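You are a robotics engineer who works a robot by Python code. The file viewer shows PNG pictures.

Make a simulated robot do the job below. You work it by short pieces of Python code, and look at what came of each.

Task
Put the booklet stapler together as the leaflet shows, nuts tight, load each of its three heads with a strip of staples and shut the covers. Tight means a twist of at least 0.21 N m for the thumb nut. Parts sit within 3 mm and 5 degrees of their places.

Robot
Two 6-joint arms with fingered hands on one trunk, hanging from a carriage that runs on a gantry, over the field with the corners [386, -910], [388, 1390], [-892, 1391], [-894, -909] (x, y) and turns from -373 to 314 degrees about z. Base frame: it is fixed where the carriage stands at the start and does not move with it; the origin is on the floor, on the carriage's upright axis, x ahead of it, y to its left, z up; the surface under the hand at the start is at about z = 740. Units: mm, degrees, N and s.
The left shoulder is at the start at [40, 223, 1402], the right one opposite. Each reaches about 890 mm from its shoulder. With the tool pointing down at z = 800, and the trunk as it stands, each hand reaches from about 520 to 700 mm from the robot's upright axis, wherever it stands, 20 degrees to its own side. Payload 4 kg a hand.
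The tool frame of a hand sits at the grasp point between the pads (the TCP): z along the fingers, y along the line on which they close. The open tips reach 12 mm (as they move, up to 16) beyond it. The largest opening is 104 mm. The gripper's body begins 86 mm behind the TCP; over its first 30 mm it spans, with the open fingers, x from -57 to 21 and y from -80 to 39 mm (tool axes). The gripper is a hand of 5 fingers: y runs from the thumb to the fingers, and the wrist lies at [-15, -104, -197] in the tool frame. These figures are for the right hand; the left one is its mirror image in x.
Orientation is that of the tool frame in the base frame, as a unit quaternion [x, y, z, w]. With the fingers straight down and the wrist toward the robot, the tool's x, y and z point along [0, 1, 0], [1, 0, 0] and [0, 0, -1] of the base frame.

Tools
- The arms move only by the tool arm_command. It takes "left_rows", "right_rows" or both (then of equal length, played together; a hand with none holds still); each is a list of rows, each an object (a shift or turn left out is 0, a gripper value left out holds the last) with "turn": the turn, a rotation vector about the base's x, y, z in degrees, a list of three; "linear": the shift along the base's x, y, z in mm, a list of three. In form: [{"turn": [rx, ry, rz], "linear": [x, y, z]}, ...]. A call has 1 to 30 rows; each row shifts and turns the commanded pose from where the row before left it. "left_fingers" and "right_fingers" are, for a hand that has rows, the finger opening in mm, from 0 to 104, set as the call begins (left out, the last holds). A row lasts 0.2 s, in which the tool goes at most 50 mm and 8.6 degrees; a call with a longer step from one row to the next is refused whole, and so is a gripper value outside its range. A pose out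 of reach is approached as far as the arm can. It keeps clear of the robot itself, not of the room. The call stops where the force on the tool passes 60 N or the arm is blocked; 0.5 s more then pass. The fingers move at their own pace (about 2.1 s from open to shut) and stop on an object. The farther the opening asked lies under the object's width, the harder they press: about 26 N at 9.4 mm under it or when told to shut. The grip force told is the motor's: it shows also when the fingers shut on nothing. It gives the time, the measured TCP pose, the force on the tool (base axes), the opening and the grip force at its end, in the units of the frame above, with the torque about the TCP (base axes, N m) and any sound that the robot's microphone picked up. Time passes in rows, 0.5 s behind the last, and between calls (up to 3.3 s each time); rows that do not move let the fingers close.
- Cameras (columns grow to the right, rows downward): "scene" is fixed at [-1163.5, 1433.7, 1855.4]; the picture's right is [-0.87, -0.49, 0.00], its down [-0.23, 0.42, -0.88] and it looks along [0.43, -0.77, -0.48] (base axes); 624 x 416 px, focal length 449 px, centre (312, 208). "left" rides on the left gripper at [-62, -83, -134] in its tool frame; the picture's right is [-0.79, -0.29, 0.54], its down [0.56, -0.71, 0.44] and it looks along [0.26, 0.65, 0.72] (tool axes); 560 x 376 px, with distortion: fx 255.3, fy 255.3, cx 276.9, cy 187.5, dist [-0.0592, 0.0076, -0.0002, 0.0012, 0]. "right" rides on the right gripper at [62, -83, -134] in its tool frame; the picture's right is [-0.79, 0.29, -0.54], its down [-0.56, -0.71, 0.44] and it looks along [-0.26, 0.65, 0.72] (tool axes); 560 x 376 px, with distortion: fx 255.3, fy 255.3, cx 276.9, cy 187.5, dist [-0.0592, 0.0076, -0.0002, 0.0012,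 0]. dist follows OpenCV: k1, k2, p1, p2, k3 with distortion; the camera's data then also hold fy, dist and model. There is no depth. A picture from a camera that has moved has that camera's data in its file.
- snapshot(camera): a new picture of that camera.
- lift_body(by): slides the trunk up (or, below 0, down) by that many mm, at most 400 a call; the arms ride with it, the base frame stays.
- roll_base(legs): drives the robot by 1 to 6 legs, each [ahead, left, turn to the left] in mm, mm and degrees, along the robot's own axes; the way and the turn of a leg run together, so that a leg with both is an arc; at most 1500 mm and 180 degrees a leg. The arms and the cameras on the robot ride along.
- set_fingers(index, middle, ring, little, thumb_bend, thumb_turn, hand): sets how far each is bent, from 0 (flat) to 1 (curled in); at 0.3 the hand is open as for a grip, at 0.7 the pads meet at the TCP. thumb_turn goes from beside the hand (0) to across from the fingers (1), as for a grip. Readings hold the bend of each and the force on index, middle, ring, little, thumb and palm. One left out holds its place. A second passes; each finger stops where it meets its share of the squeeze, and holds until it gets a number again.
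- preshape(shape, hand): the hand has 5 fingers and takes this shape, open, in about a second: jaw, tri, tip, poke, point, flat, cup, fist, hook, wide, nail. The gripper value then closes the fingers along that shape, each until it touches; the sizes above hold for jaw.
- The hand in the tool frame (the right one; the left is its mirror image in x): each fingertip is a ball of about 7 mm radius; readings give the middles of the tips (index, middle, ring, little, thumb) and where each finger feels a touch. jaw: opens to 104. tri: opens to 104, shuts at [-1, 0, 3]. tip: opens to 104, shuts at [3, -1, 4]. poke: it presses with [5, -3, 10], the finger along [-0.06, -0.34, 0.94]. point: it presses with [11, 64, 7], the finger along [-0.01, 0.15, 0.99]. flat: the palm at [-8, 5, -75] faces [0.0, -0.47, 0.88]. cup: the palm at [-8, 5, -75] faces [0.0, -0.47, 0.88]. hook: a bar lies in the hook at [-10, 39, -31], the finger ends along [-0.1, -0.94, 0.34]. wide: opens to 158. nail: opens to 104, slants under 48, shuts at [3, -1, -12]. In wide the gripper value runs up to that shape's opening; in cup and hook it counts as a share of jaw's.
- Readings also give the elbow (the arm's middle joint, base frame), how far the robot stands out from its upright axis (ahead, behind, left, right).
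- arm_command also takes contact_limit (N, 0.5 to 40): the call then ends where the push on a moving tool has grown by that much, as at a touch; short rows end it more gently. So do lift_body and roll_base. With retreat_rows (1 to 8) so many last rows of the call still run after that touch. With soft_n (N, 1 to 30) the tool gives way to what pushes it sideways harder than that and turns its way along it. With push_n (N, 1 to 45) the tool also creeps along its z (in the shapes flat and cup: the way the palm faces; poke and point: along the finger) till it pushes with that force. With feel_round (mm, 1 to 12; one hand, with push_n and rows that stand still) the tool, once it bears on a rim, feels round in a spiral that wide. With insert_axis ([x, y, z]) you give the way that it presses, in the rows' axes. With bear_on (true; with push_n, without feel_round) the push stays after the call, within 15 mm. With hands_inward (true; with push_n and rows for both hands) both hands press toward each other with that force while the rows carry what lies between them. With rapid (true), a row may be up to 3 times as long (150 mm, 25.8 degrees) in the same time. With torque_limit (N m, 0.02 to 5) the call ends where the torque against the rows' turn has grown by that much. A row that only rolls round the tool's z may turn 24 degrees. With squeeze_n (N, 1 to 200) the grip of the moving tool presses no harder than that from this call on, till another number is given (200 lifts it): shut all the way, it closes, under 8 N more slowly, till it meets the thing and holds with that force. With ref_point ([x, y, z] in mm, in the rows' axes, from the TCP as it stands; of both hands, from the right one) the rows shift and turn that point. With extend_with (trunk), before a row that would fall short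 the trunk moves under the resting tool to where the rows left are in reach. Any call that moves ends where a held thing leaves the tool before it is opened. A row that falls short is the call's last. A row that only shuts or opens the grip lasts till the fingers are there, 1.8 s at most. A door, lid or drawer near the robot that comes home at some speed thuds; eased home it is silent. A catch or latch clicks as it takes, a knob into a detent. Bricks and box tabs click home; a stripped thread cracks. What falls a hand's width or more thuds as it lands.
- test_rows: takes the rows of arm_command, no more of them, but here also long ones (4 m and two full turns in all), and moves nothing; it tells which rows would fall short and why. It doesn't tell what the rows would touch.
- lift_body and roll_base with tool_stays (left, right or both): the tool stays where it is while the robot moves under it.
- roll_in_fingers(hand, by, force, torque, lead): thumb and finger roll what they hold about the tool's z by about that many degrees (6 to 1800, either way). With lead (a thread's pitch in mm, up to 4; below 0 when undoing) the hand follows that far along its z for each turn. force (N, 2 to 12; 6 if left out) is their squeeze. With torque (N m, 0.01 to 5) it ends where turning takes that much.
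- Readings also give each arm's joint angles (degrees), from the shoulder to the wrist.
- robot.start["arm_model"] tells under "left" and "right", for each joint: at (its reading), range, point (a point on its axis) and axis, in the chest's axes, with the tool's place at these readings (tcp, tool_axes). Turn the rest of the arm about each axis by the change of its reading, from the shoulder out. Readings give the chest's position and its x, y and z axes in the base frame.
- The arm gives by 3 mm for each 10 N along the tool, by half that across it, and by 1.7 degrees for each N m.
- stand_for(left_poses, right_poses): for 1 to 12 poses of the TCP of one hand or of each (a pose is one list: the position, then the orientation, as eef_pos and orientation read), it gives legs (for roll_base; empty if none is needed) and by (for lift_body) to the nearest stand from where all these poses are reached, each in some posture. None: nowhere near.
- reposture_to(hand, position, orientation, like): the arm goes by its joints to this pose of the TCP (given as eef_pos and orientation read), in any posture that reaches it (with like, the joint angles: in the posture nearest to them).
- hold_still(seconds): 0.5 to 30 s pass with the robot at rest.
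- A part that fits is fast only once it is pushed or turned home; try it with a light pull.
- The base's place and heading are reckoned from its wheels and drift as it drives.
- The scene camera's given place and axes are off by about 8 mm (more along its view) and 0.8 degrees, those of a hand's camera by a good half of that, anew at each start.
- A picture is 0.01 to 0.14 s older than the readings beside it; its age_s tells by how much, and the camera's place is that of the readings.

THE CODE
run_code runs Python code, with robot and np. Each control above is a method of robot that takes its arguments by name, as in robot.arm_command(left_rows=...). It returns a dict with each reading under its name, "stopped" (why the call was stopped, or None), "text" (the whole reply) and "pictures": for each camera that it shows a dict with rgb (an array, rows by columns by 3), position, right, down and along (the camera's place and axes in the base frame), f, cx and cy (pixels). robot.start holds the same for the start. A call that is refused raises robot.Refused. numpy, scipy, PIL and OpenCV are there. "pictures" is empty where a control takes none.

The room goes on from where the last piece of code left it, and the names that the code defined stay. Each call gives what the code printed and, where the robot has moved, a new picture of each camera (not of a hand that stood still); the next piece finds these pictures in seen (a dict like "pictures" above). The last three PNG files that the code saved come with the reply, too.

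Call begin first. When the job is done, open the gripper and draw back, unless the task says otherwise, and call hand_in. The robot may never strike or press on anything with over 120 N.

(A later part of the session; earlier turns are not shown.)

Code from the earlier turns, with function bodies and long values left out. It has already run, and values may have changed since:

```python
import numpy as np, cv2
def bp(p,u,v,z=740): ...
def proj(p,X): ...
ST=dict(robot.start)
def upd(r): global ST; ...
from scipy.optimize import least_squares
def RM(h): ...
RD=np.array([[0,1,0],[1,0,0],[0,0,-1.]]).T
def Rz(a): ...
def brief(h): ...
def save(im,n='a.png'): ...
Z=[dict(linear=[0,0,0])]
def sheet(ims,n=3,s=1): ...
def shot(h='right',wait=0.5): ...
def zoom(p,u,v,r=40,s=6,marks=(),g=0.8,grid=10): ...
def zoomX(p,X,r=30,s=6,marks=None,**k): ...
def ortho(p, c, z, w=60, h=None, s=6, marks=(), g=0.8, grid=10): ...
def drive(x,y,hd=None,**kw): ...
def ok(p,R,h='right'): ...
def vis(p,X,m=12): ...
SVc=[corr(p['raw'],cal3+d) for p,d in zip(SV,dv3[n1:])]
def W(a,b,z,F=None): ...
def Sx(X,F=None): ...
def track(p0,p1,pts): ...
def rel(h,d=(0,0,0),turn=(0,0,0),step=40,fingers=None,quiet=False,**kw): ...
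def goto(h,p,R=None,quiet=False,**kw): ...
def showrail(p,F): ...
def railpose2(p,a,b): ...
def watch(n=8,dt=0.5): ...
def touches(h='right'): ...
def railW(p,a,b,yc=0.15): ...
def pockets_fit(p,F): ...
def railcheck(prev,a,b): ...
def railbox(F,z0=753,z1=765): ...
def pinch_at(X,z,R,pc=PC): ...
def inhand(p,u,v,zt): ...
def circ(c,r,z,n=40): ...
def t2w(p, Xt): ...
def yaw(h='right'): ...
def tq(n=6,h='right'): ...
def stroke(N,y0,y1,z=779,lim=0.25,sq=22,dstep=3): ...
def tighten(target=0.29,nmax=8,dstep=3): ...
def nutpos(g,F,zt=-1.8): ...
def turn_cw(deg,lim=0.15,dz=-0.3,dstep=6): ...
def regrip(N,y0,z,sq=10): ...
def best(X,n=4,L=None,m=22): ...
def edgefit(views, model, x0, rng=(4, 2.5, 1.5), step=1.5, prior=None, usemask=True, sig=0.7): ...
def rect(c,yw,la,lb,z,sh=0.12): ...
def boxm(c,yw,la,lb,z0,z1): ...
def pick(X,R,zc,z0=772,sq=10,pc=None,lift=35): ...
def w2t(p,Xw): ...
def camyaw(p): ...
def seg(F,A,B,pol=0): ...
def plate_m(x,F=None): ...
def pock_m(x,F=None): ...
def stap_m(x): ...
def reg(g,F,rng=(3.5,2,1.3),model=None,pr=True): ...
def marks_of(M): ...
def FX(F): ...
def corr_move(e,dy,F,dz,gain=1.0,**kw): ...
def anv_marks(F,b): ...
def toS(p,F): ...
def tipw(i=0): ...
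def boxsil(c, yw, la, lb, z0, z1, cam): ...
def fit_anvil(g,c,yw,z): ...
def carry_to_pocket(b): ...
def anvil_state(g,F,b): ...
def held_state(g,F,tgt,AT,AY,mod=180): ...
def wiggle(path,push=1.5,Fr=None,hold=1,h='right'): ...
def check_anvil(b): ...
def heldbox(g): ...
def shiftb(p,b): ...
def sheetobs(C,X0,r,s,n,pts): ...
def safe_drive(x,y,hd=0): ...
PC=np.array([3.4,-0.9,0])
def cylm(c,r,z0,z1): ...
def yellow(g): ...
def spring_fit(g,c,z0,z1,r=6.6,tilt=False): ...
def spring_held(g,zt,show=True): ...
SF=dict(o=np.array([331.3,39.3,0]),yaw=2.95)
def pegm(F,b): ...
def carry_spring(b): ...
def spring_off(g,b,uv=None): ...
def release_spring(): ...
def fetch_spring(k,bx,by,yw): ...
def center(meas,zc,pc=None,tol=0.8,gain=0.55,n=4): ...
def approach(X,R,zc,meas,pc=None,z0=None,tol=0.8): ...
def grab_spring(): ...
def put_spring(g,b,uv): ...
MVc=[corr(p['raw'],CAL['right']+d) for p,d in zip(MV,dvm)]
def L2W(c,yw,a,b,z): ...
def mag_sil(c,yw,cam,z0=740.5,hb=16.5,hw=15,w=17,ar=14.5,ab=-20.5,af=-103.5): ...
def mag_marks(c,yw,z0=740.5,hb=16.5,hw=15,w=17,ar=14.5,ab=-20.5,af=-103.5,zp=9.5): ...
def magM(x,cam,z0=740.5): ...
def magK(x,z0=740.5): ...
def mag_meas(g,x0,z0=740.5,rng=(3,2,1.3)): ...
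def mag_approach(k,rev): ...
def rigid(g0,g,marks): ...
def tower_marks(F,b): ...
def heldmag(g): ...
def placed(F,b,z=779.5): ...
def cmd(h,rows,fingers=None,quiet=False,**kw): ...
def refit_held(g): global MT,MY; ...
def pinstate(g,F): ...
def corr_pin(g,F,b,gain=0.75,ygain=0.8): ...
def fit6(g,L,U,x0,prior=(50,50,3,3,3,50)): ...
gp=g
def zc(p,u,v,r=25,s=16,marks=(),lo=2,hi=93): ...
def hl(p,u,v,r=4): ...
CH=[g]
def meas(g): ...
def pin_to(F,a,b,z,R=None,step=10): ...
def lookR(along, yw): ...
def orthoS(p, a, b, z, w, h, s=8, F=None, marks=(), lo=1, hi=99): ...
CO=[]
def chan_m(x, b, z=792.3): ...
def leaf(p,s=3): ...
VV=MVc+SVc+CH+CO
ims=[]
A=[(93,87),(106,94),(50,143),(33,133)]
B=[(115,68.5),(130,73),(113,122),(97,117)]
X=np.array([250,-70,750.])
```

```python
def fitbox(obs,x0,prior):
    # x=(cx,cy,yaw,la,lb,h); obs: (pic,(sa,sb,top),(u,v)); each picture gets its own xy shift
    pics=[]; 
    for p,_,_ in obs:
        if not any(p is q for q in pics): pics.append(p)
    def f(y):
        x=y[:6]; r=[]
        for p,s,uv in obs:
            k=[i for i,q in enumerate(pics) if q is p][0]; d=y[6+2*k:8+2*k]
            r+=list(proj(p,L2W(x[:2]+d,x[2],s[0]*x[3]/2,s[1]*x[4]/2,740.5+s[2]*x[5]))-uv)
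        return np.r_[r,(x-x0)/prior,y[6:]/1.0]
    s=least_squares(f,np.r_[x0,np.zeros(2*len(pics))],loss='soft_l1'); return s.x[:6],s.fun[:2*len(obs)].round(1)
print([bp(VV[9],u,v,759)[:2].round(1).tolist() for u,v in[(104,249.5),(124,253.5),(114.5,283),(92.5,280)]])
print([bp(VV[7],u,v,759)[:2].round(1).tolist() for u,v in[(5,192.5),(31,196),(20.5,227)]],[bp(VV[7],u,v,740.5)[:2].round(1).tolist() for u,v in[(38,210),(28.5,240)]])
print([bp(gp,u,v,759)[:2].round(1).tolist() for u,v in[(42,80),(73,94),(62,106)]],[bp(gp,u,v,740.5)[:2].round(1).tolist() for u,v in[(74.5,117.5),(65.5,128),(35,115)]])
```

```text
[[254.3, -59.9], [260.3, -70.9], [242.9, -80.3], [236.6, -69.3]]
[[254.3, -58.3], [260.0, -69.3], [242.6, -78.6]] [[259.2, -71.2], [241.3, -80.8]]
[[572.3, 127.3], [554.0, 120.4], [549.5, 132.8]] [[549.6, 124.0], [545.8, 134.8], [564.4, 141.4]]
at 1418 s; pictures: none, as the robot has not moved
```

```python
goto('right',[300,-45,850],Rz(-60)@RD,step=20,quiet=True)
upd(robot.preshape(shape='tip',hand='right')); cmd('right',Z*9,fingers=12,quiet=True); cmd('right',Z*3,quiet=True); ft=np.array(ST['right_fingertips']); print(ft[0],ft[4],(ft[0]+ft[4])/2,np.degrees(np.arctan2(*(ft[0]-ft[4])[:2])))
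cmd('right',Z*4,fingers=26,quiet=True); ft=np.array(ST['right_fingertips']); print(ft,(ft[0]+ft[4])/2)
drive(-290,150,0)
SG={'s1':np.array([225.3,-192.3,80.]),'s2':np.array([410,-320,90.]),'s3':np.array([585,-115,0.])}
R=Rz(SG['s1'][2]-103)@RD
print(ok(np.r_[SG['s1'][:2],753],R))
goto('right',pinch_at(SG['s1'],790,R),R,step=25)
SL,SW,SH=61.,12.,9.8
g=shot(); save(zoom(g,260,240,70,6,g=0.7,marks=boxm(SG['s1'],SG['s1'][2],SL,SW,740.5,740.5+SH)),'a.png')
```

```text
[ 6.9 11.9  4. ] [ -0.1 -14.3   2.8] [ 3.4 -1.2  3.4] 14.958636073720871
[[  6.7  19.1   4.4]
 [-10.   -4.1 -47.2]
 [-26.5  -7.4 -55.1]
 [-42.2  -9.9 -62. ]
 [  0.3 -21.2   3.2]] [ 3.5  -1.05  3.8 ]
base [-291.3   152.3    -0.35] R [ 157.1 -298.2  850.4] L [ 174.4  572.2 1052.9] None 
(True, [6.0, 5.0, 0.0, 87.0, -11.0, -59.0, 26.0], np.float64(0.0))
right t=1432.1 p=[ 224.1 -194.6  788.6] F=[0.1, 0.9, -0.1] T=[0.0, -0.02, -0.03] gap=26.0 gf=0.0 ff=[0.1, 0.0, 0.0, 0.1, 0.0, 0.0] stop=None err [-0.61  1.14 -1.4 ] [-0.22  0.13 -0.  ] []
at 1433 s; pictures: scene, right, left, a.png
```

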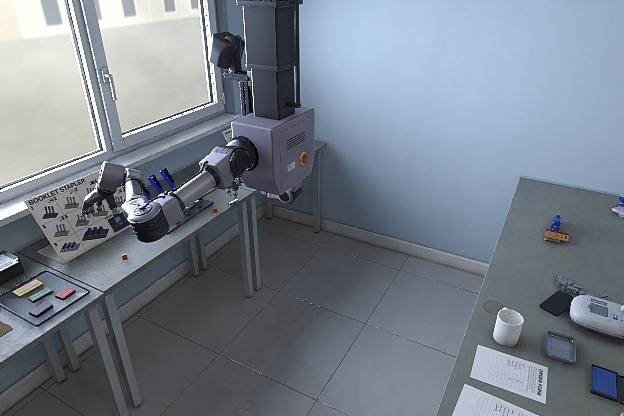

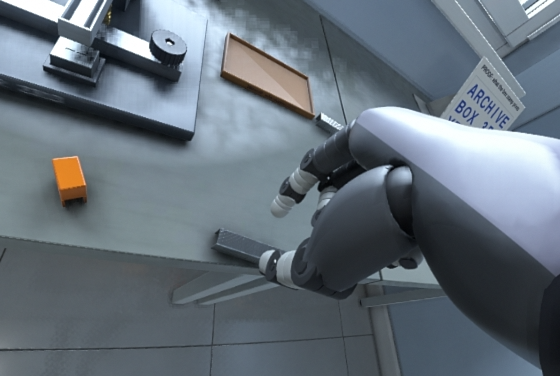

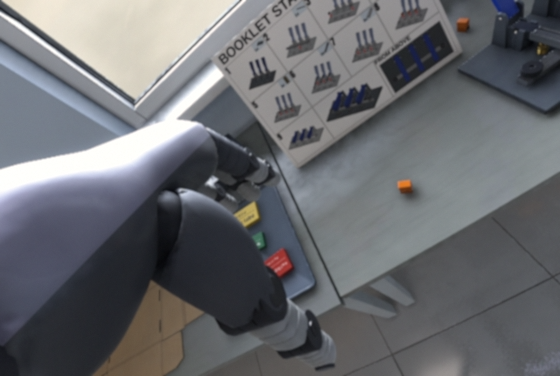

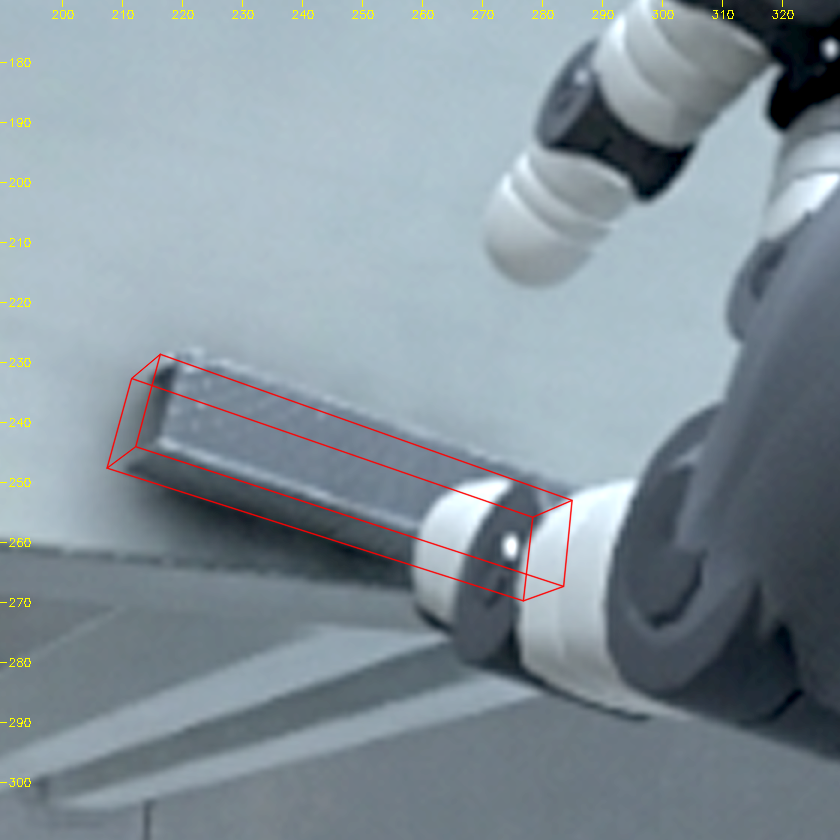

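```python
SVs=[]
for d,yw in(([12,-50,772],-23),([-10,-40,775],20)):
    Rr=Rz(yw)@RD; goto('right',np.r_[SG['s1'][:2],0]+d,Rr,step=15,quiet=True); SVs.append(shot())
save(np.hstack([zoomX(p,np.r_[SG['s1'][:2],746],60,6,marks=[],g=0.7) for p in SVs]),'a.png')
```

```text
at 1438 s; pictures: scene, right, a.png
```

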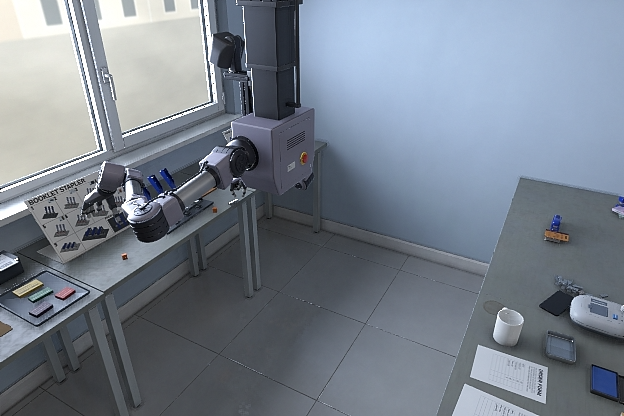

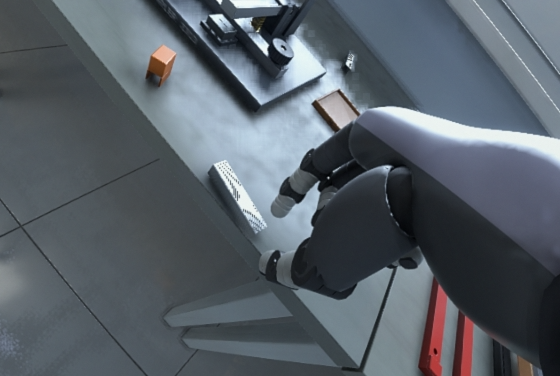

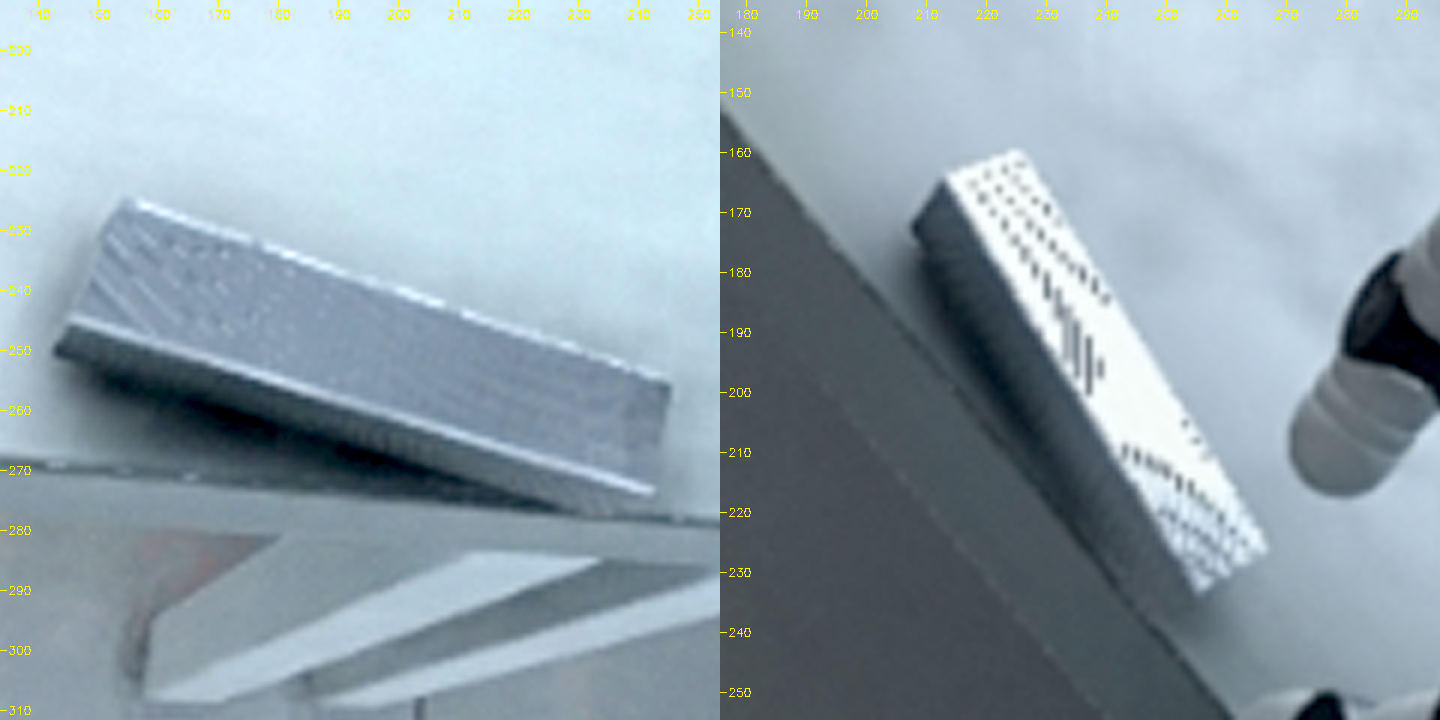

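```python
a_,b_=SVs
obs=[(a_,(1,-1,1),(154,224.3)),(a_,(1,1,1),(144.8,245)),(a_,(-1,-1,1),(245.7,255.3)),(a_,(-1,1,1),(242.7,274.2)),(a_,(1,1,0),(142,250.7)),
     (b_,(1,-1,1),(225.5,159.3)),(b_,(1,1,1),(213,164.2)),(b_,(-1,-1,1),(267,226.3)),(b_,(-1,1,1),(255.3,233.7)),(b_,(1,1,0),(207.3,172.7))]
x,res=fitbox(obs,np.array([225,-194,80,61,12,10.]),np.array([9,9,9,9,9,9.])); print(x,res)
SG['s1']=x[:3].copy(); SL,SW,SH=x[3:]
```

```text
[ 224.15 -194.38   79.82   59.72   12.46   12.15] [-0.3  0.2  0.4 -0.   0.2  0.1 -0.2  0.1  0.  -0.1  0.4  0.4 -0.3 -0.1  0.2 -0.2  0.1  0.  -0.2 -0.7]
at 1438 s; pictures: none, as the robot has not moved
```

```python
SL,SW,SH=60.,12.4,11.8
def strip_m(x,z0=740.5):
    t=rect(x,x[2],SL,SW,z0+SH,0.08); return t
def stripK(x,z0=740.5): return boxm(x,x[2],SL,SW,z0,z0+SH)
def strip_meas(g,x0,z0=740.5): return edgefit([g],lambda x:strip_m(x,z0),x0,rng=(3.5,2,1.3),prior=[3,3,3],step=1)
def strip_approach(k,zc=754.3,off=-4):
    x0=SG[k]; R=Rz(x0[2]-104.5)@RD
    def meas(g):
        o=strip_meas(g,SG[k]); print(o); return L2W(o[0],o[0][2],off,0,750)
    goto('right',pinch_at(L2W(x0,x0[2],off,0,0),785,R),R,quiet=True,step=20)
    g,c=approach(L2W(x0,x0[2],off,0,0),R,zc,meas,PC,tol=0.9)
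    save(zoom(g,265,235,55,8,marks=stripK(strip_meas(g,SG[k])[0]),g=0.7)); print(brief('right')); return g
rel('right',[0,0,15],quiet=True)
g=strip_approach('s1')
```

```text
(array([ 224.14, -193.37,   80.3 ]), 0.14, 24)
off [-0.69  1.99 -0.01]
(array([ 224.44, -193.44,   79.01]), 0.08, 23)
off [ 0.12  0.4  -0.29]
right t=1446.0 p=[ 221.8 -201.7  753.6] F=[0.7, -0.6, 0.2] T=[0.0, -0.03, -0.02] gap=26.0 gf=0.1 ff=[0.0, 0.1, 0.1, 0.1, 0.0, 0.1] stop=None
at 1446 s; pictures: scene, right, a.png
```

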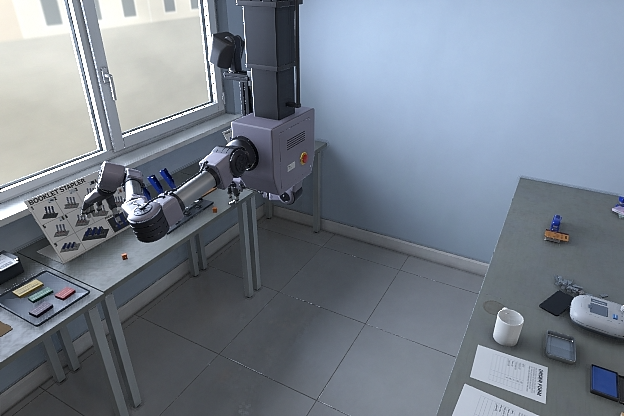

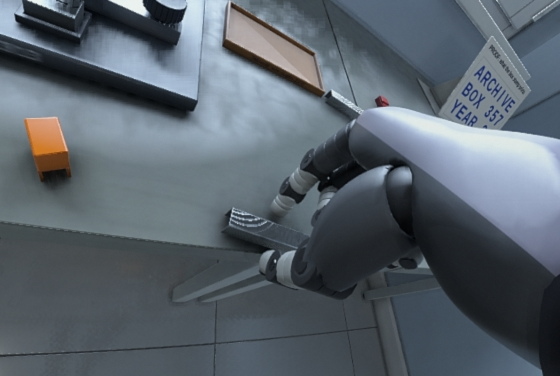

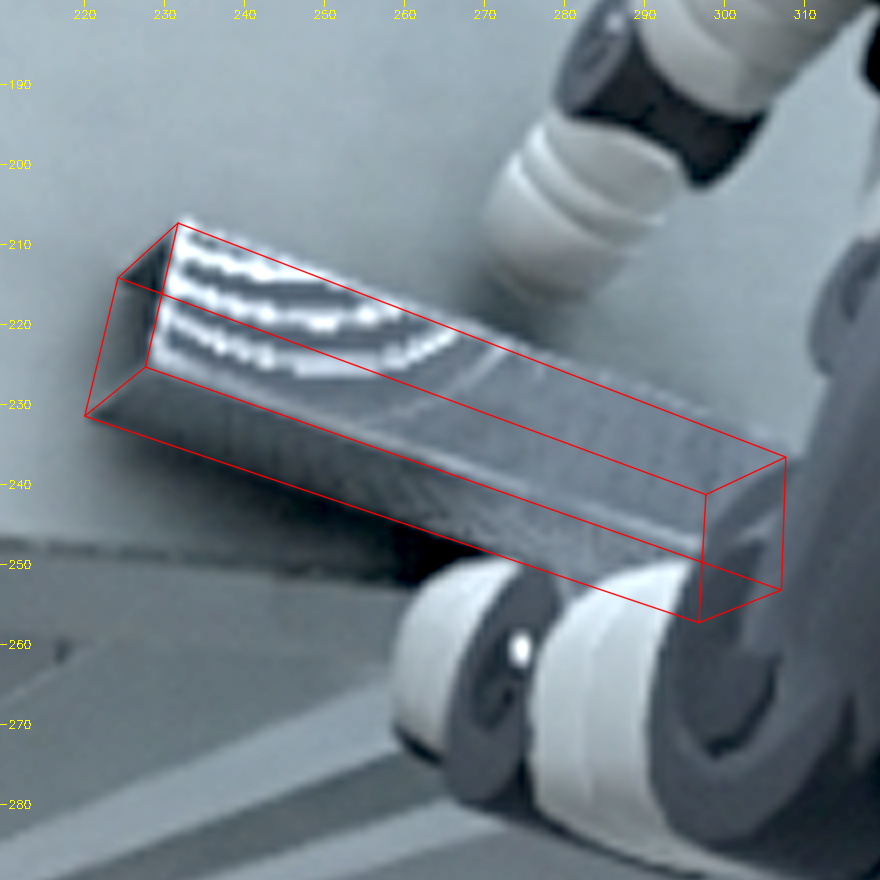

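```python
SH=10.8
cmd('right',Z*10,fingers=0,squeeze_n=6); print(touches())
gA=shot(); oA=strip_meas(gA,SG['s1']); print(oA)
HT=w2t(gA,np.r_[oA[0][:2],740.5]); HY=oA[0][2]-camyaw(gA); print(HT,HY)
def heldstrip(g):
    c=t2w(g,HT); return stripK([c[0],c[1],HY+camyaw(g)],c[2])
rel('right',[2,0,25],step=5)
g=shot(); print(touches())
save(np.hstack([zoom(gA,260,235,45,8,marks=heldstrip(gA),g=0.7),zoom(g,260,235,45,8,marks=heldstrip(g),g=0.7)]),'a.png')
```

```text
right t=1449.0 p=[ 221.9 -201.8  753.6] F=[0.0, -0.2, -0.5] T=[0.04, -0.02, 0.03] gap=8.9 gf=6.0 ff=[5.5, 0.0, 0.0, 0.1, 5.5, 0.0] stop=None right joints allow a turn about the tool's z of: [130.0, -130.0]
[array([4.8, 3.6, 4.2]), array([ 1.2, -7.3,  3.3])]
(array([ 223.65, -193.83,   82.78]), 0.08, 25)
[ 7.15 -2.59 15.05] 107.43142969178754
right t=1451.2 p=[ 224.6 -200.1  780.4] F=[0.6, -0.1, -1.2] T=[-0.02, -0.01, -0.03] gap=8.9 gf=6.1 ff=[5.4, 0.1, 0.0, 0.0, 5.4, 0.0] stop=None right joints allow a turn about the tool's z of: [140.0, -150.0]
[array([4.9, 3.7, 4. ]), array([ 2.1, -7.8,  2.5])]
at 1452 s; pictures: scene, right, a.png
```

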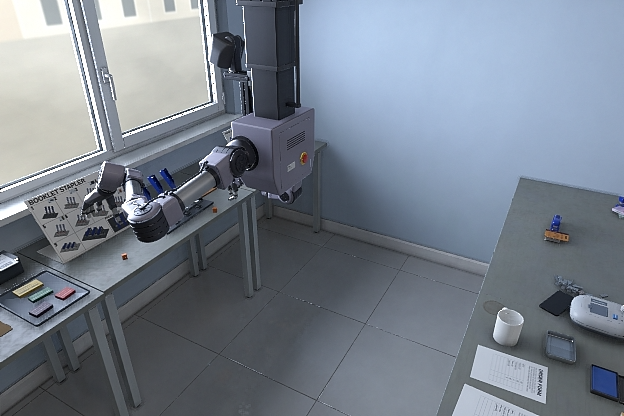

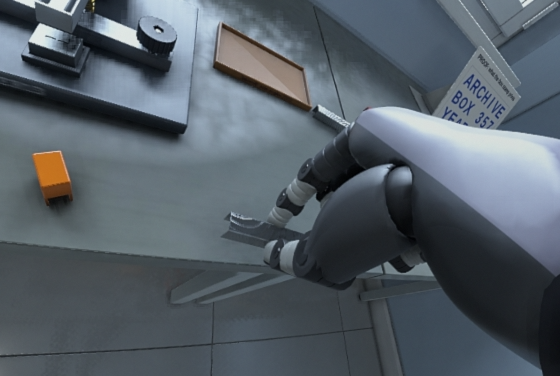

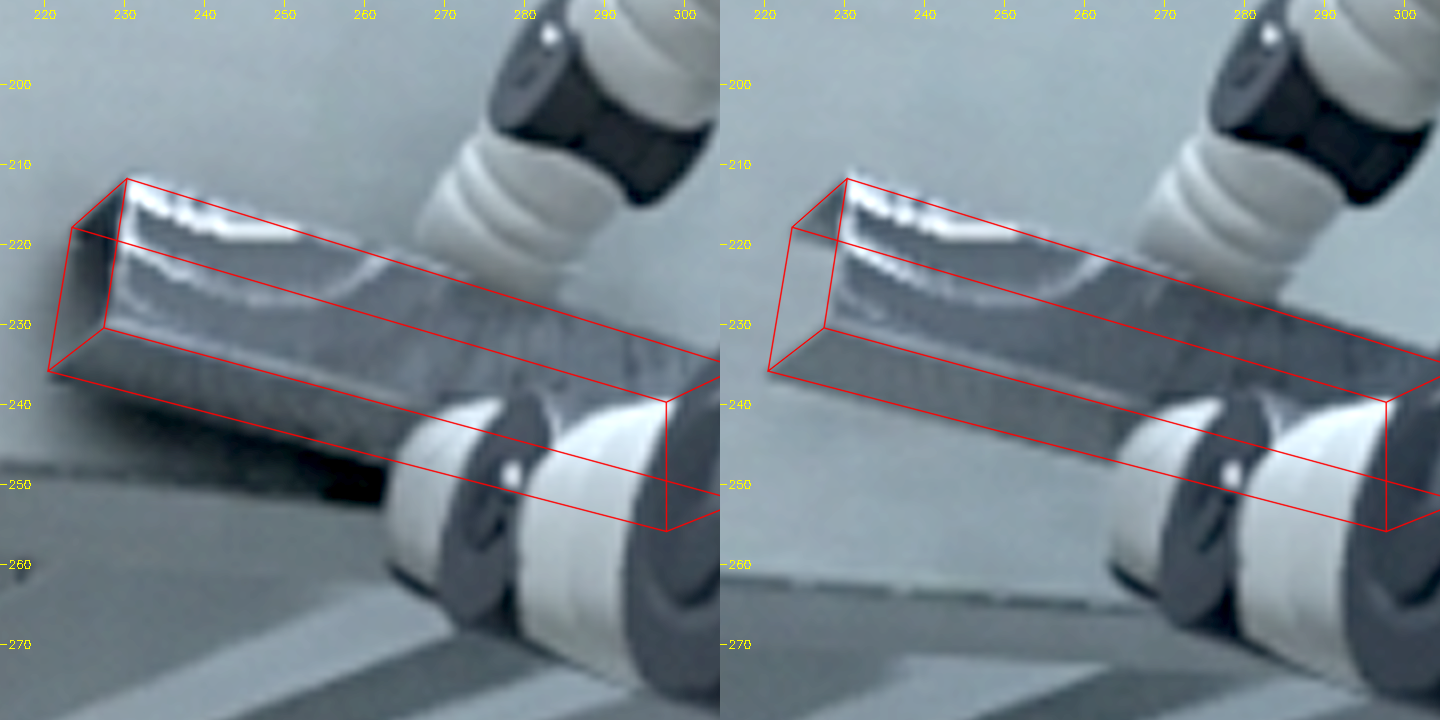

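```python
camT=np.array(w2t(gA,gA['position'])); print(camT)
HT=camT+(HT-camT)*(14.0-camT[2])/(HT[2]-camT[2]); print(HT)
Rs=Rz(2.95-HY)@RD
goto('right',[215,-185,835],Rz(-70)@RD,step=20,quiet=True)
drive(-151,318,0)
def held_to(F,a,b,z,R=None,step=10,quiet=False):
    R=RM('right') if R is None else R
    return goto('right',W(a,b,z,F)-R@HT,R,step=step,quiet=quiet)
print(ok(W(31,-85,797,SF)-Rs@HT,Rs))
held_to(SF,31,-85,812,Rs,step=15,quiet=True)
held_to(SF,31,-85,797,Rs,step=5)
def chanK(F,b,z=792.4):
    M=[np.array([W(a,b+bb,z,F) for a,bb in((78.6,8.4),(-5.8,8.4),(-5.8,-8.4),(78.6,-8.4),(78.6,8.4))])]
    M.append(np.array([W(a,b+bb,z-1.5,F) for a,bb in((78.6,4),(-3,4),(-3,-4),(78.6,-4))]))
    return M
g=shot(); print(Sx(t2w(g,HT),SF),HY+camyaw(g))
save(zoom(g,245,228,55,8,marks=heldstrip(g)+chanK(SF,-85),g=0.6),'a.png'); save(zc(g,245,228,55,8),'b.png')
```

```text
[  63.37  -87.67 -130.96]
[ 7.56 -3.2  14.  ]
base [-151.4   317.8    -0.25] R [355.2 -17.1 835.4] L [ 313.9  739.3 1052.5] None 
(True, [25.0, -2.0, 0.0, 68.0, -38.0, -101.0, 100.0], np.float64(0.0))
right t=1460.5 p=[357.7 -45.  811.6] F=[0.1, 1.1, 0.3] T=[0.0, -0.04, -0.01] gap=9.4 gf=5.6 ff=[6.0, 0.1, 0.0, 0.1, 6.0, 0.0] stop=None err [-0.82  0.2   0.6 ] [-0.34  0.04  0.  ] []
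[ 29.46 -86.02 796.9 ] 2.910679909066559
at 1461 s; pictures: scene, right, left, a.png, b.png
```

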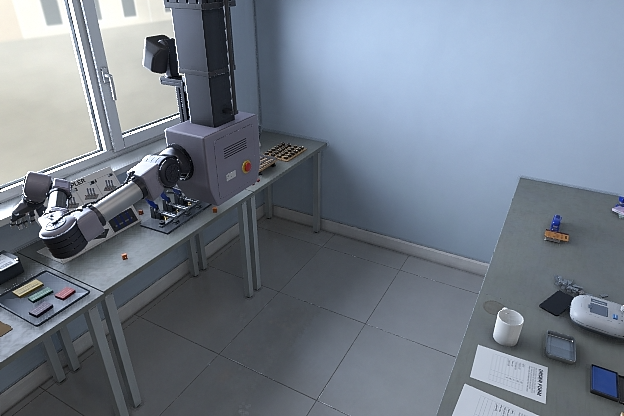

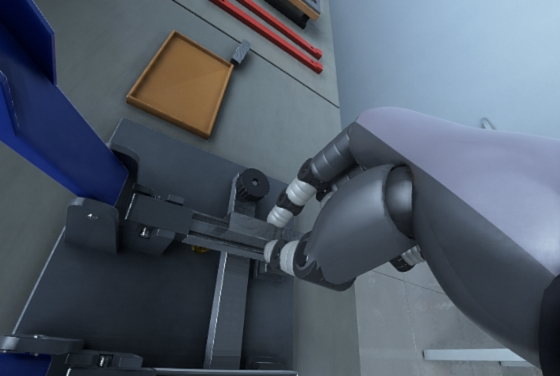

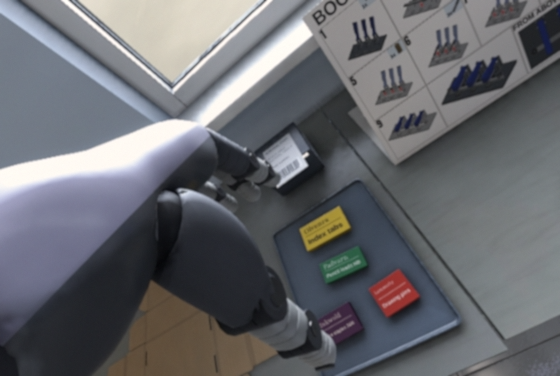

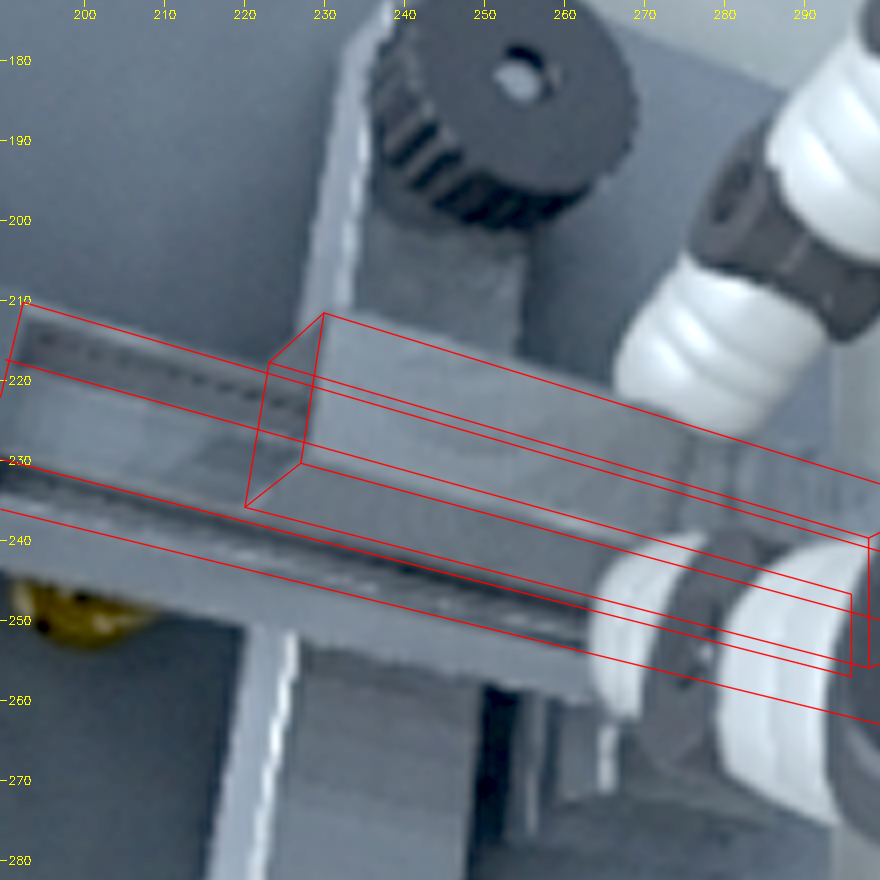

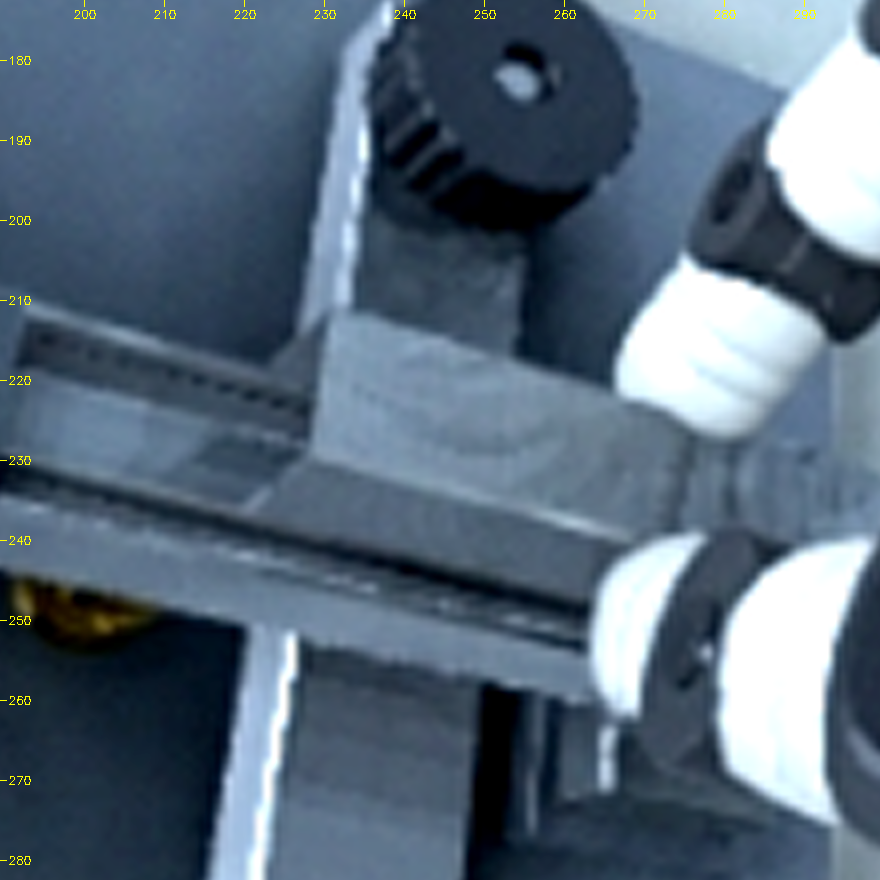

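```python
cmd('right',[dict(linear=[0.4,0.1,-1.0])]*4+Z)
g=shot(); print(Sx(t2w(g,HT),SF),HY+camyaw(g))
save(zc(g,240,232,38,12),'a.png')
```

```text
right t=1462.1 p=[359.9 -46.6 807.1] F=[0.9, -0.2, 0.5] T=[0.02, 0.02, -0.02] gap=9.4 gf=5.6 ff=[6.0, 0.0, 0.1, 0.0, 6.0, 0.1] stop=None right joints allow a turn about the tool's z of: [50.0, -260.0]
[ 32.37 -84.19 793.62] 2.9790679391082477
at 1463 s; pictures: scene, right, a.png
```

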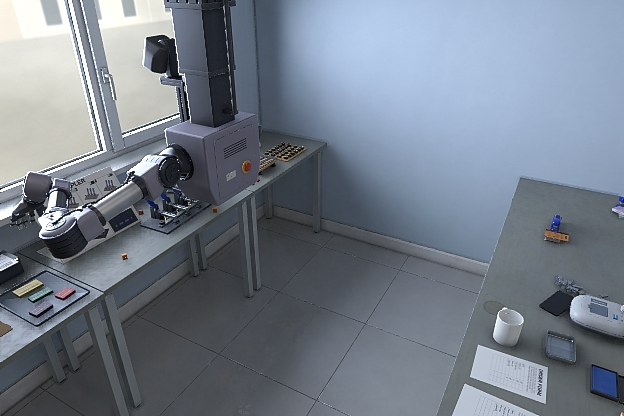

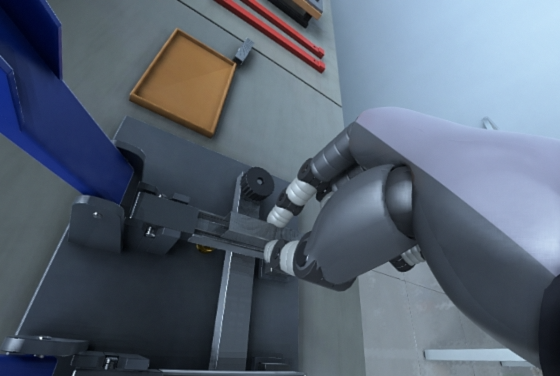

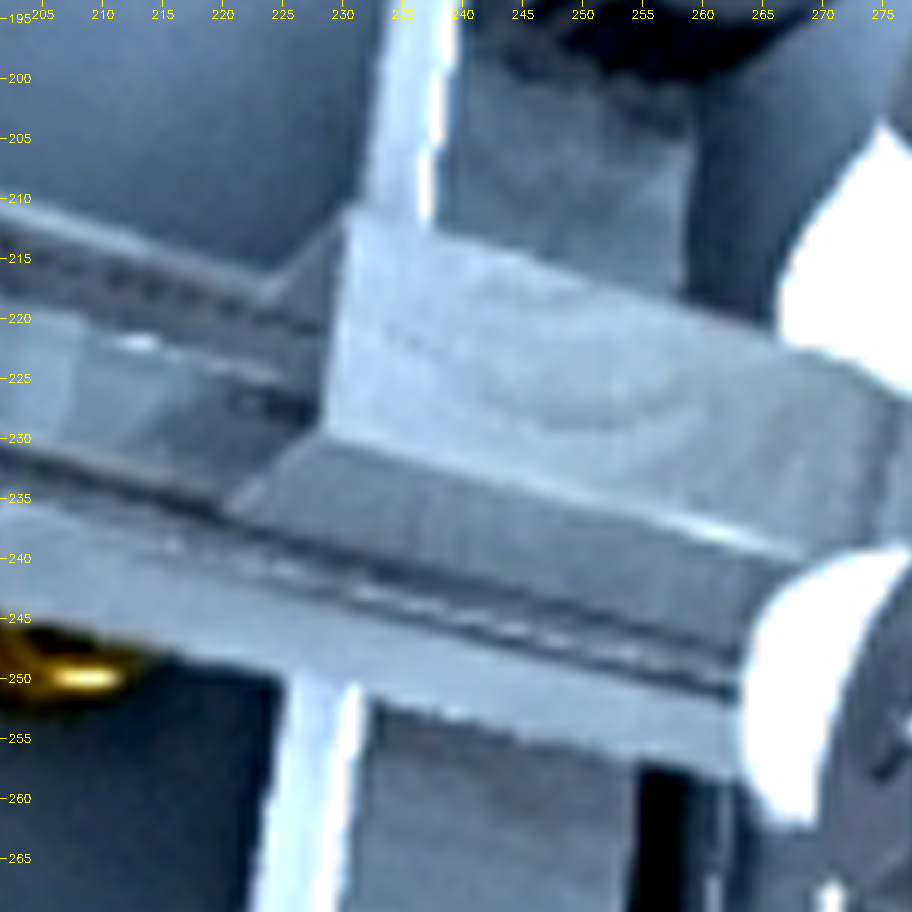

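```python
rel('right',[0,0.2,-8],step=0.7,contact_limit=1.2)
g=shot(); print(Sx(t2w(g,HT),SF),HY+camyaw(g),touches(),tq(2))
save(zc(g,240,232,38,12),'a.png')
```

```text
right t=1465.8 p=[359.4 -44.9 799. ] F=[-0.6, -0.3, 1.5] T=[0.03, 0.0, 0.05] gap=9.5 gf=6.0 ff=[6.4, 0.1, 0.1, 0.0, 5.9, 0.1] stop=stopped in row 12 (right hand): the force on the tool changed by as much as was asked; the commanded pose now lies on the row's line, as far along as the tool got right joints allow a turn about the tool's z of: [70.0, -250.0] | stopped in row 12 (right hand): the force on the tool changed by as much as was asked; the commanded pose now lies on the row's line, as far along as the tool got
[ 32.43 -85.95 786.11] 2.9232469669449017 [array([4.7, 4.8, 3.8]), array([ 0.3, -7.5,  2.7])] (array([0.01, 0.01, 0.01]), array([ 0.1 , -0.21,  0.78]))
at 1467 s; pictures: scene, right, a.png
```

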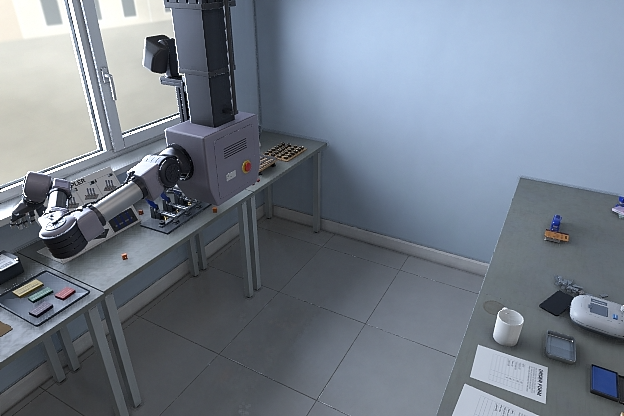

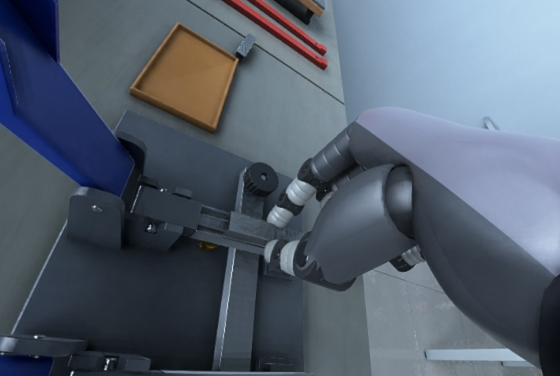

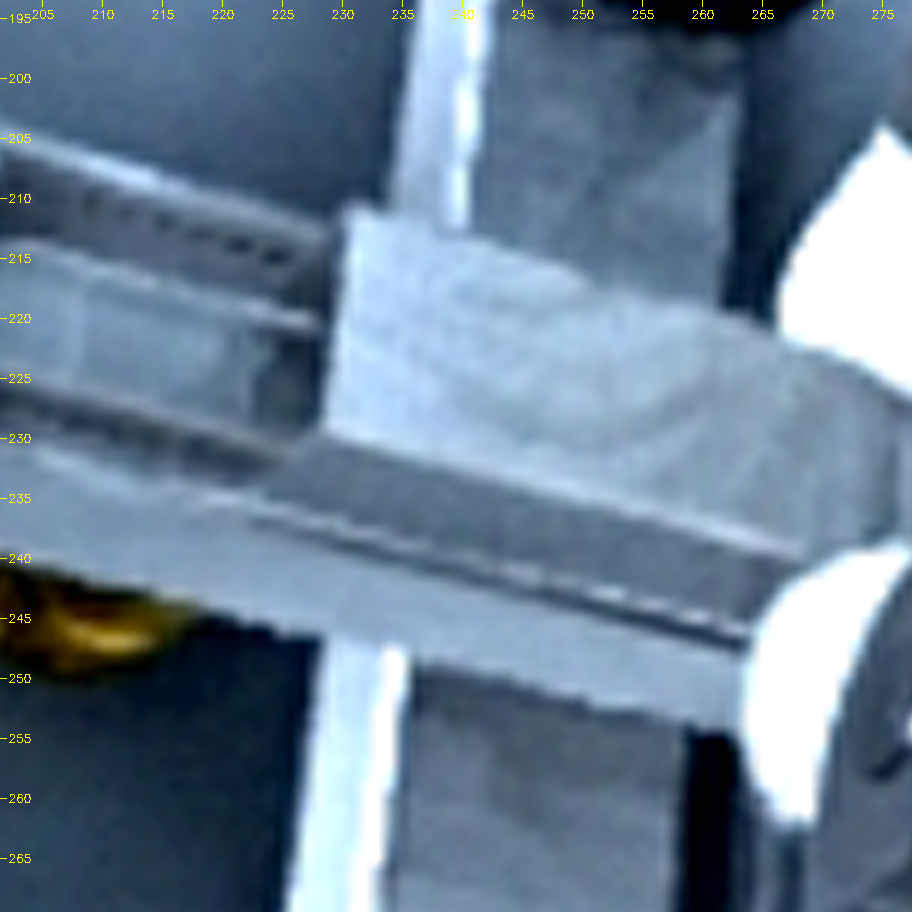

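```python
rel('right',[0,0,1.5],step=0.8,quiet=True)
rel('right',Rz(2.95)@[-9,0,0],step=0.6,contact_limit=1.2)
g=shot(); print(Sx(t2w(g,HT),SF),tq(2))
save(zc(g,230,228,45,10),'a.png')
```

```text
right t=1471.1 p=[353.7 -44.4 801.4] F=[-0.2, 0.3, 0.4] T=[0.02, -0.02, 0.03] gap=9.5 gf=6.1 ff=[5.9, 0.0, 0.1, 0.0, 5.9, 0.0] stop=stopped in row 13 (right hand): the force on the tool changed by as much as was asked; the commanded pose now lies on the row's line, as far along as the tool got right joints allow a turn about the tool's z of: [40.0, -270.0] | stopped in row 13 (right hand): the force on the tool changed by as much as was asked; the commanded pose now lies on the row's line, as far along as the tool got
[ 26.45 -84.6  788.78] (array([-0.03,  0.01,  0.  ]), array([ 0.57, -0.18, -0.02]))
at 1473 s; pictures: scene, right, a.png
```

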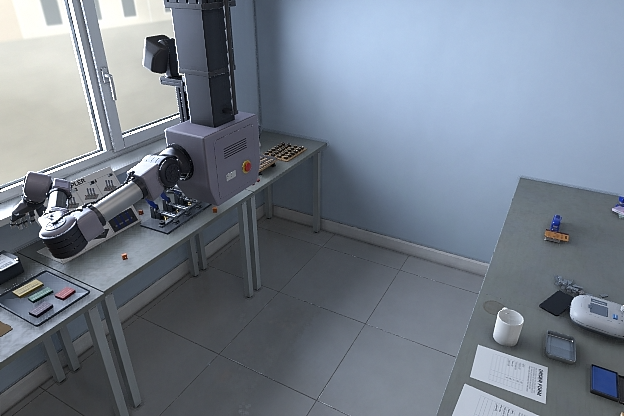

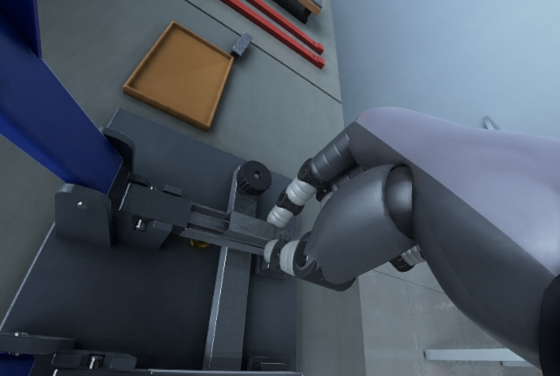

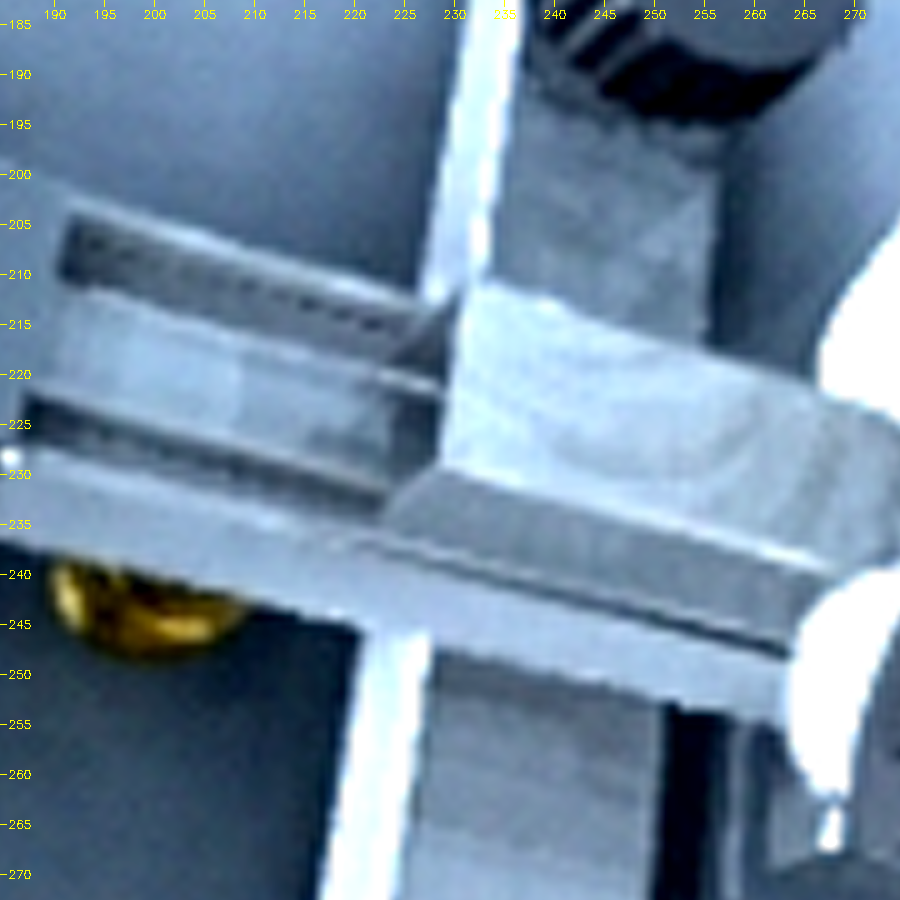

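```python
cmd('right',[dict(linear=[0.2,0,-1.0])]*2+Z,quiet=True)
cmd('right',Z*4,fingers=24)
g0=shot()
rel('right',[0,0,20],step=5,quiet=True)
goto('right',W(-27,-150,822,SF),Rz(-87)@RD,step=20)
g=shot()
save(zc(g0,240,232,45,10),'a.png'); save(orthoS(g,40,-85,792.5,40,110,9),'b.png')
```

```text
right t=1475.2 p=[354.8 -46.1 799.4] F=[-0.6, 0.3, 0.4] T=[0.02, 0.04, -0.01] gap=23.9 gf=0.0 ff=[0.0, 0.0, 0.0, 0.1, 0.0, 0.0] stop=None right joints allow a turn about the tool's z of: [50.0, -270.0]
right t=1478.9 p=[ 313.3 -112.7  820.7] F=[-0.3, 0.0, 0.2] T=[0.0, 0.01, 0.01] gap=23.9 gf=0.0 ff=[0.0, 0.0, 0.1, 0.0, 0.0, 0.0] stop=None err [ 1.24 -0.81 -1.3 ] [0.11 0.23 0.21] []
at 1479 s; pictures: scene, right, a.png, b.png
```

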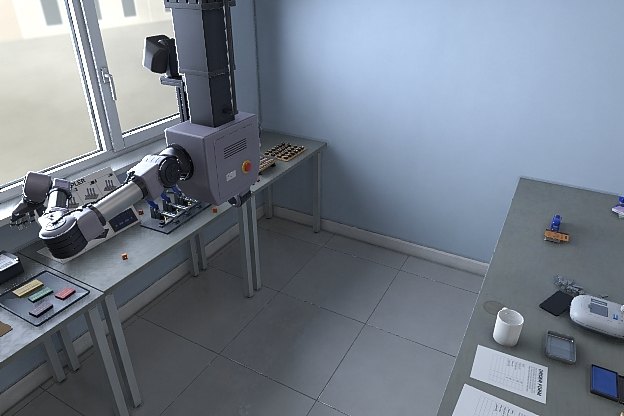

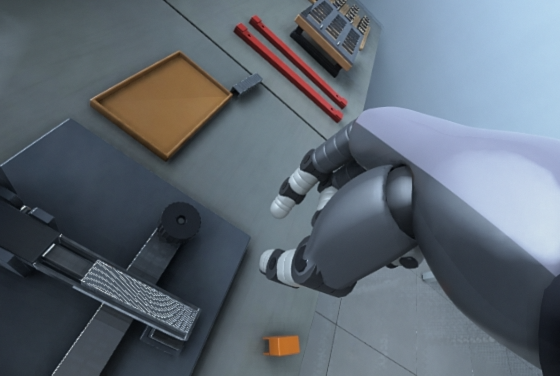

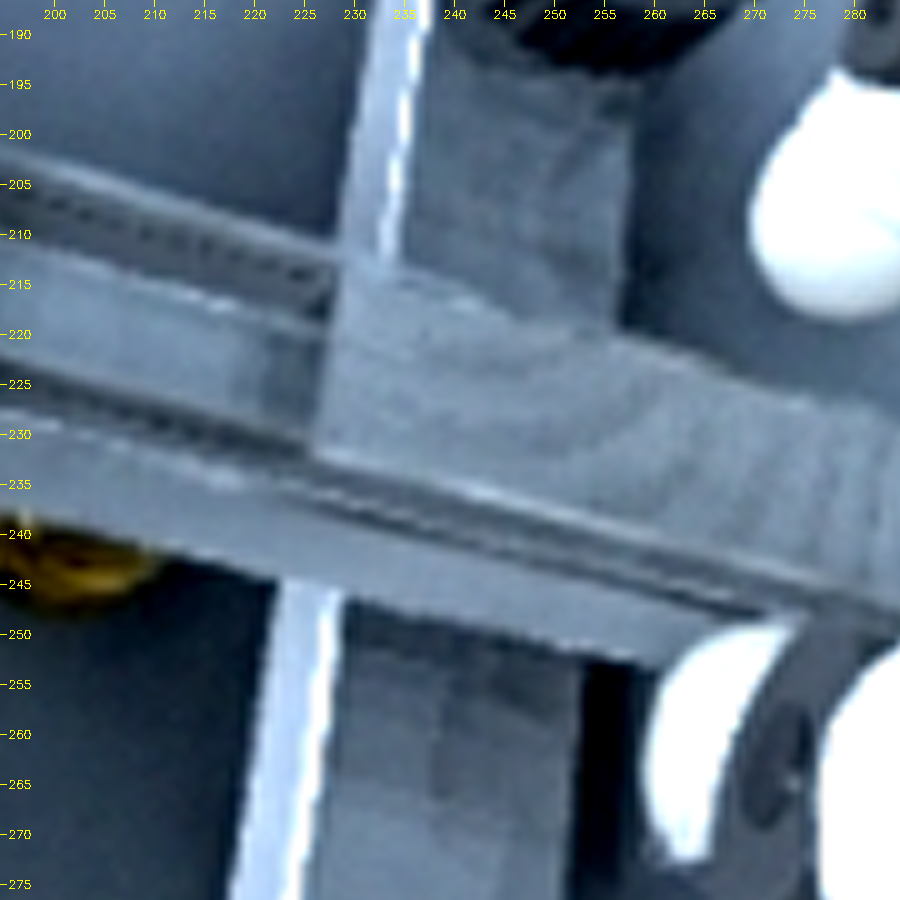

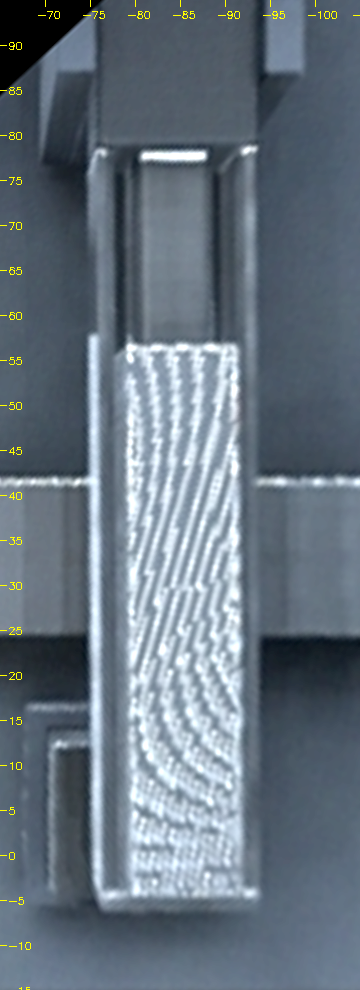

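```python
print(bp(g,247,84,748))
goto('right',[330,-130,835],Rz(-30)@RD,step=20,quiet=True)
drive(-120,30,0)
SVs=[]
for d,yw in(([5,-45,785],-14),):
    Rr=Rz(yw)@RD; goto('right',np.r_[SG['s2'][:2],0]+d+[0,0,25],Rr,step=20,quiet=True); SVs.append(shot())
g=SVs[0]; save(ortho(g,SG['s2'][:2],751.3,100,70,8),'a.png')
```

```text
[ 410.35 -321.48  748.  ]
base [-120.3    34.4    -0.04] R [ 360.6 -411.3  833.8] L [ 343.4  456.6 1052.4] None
at 1487 s; pictures: scene, right, left, a.png
```

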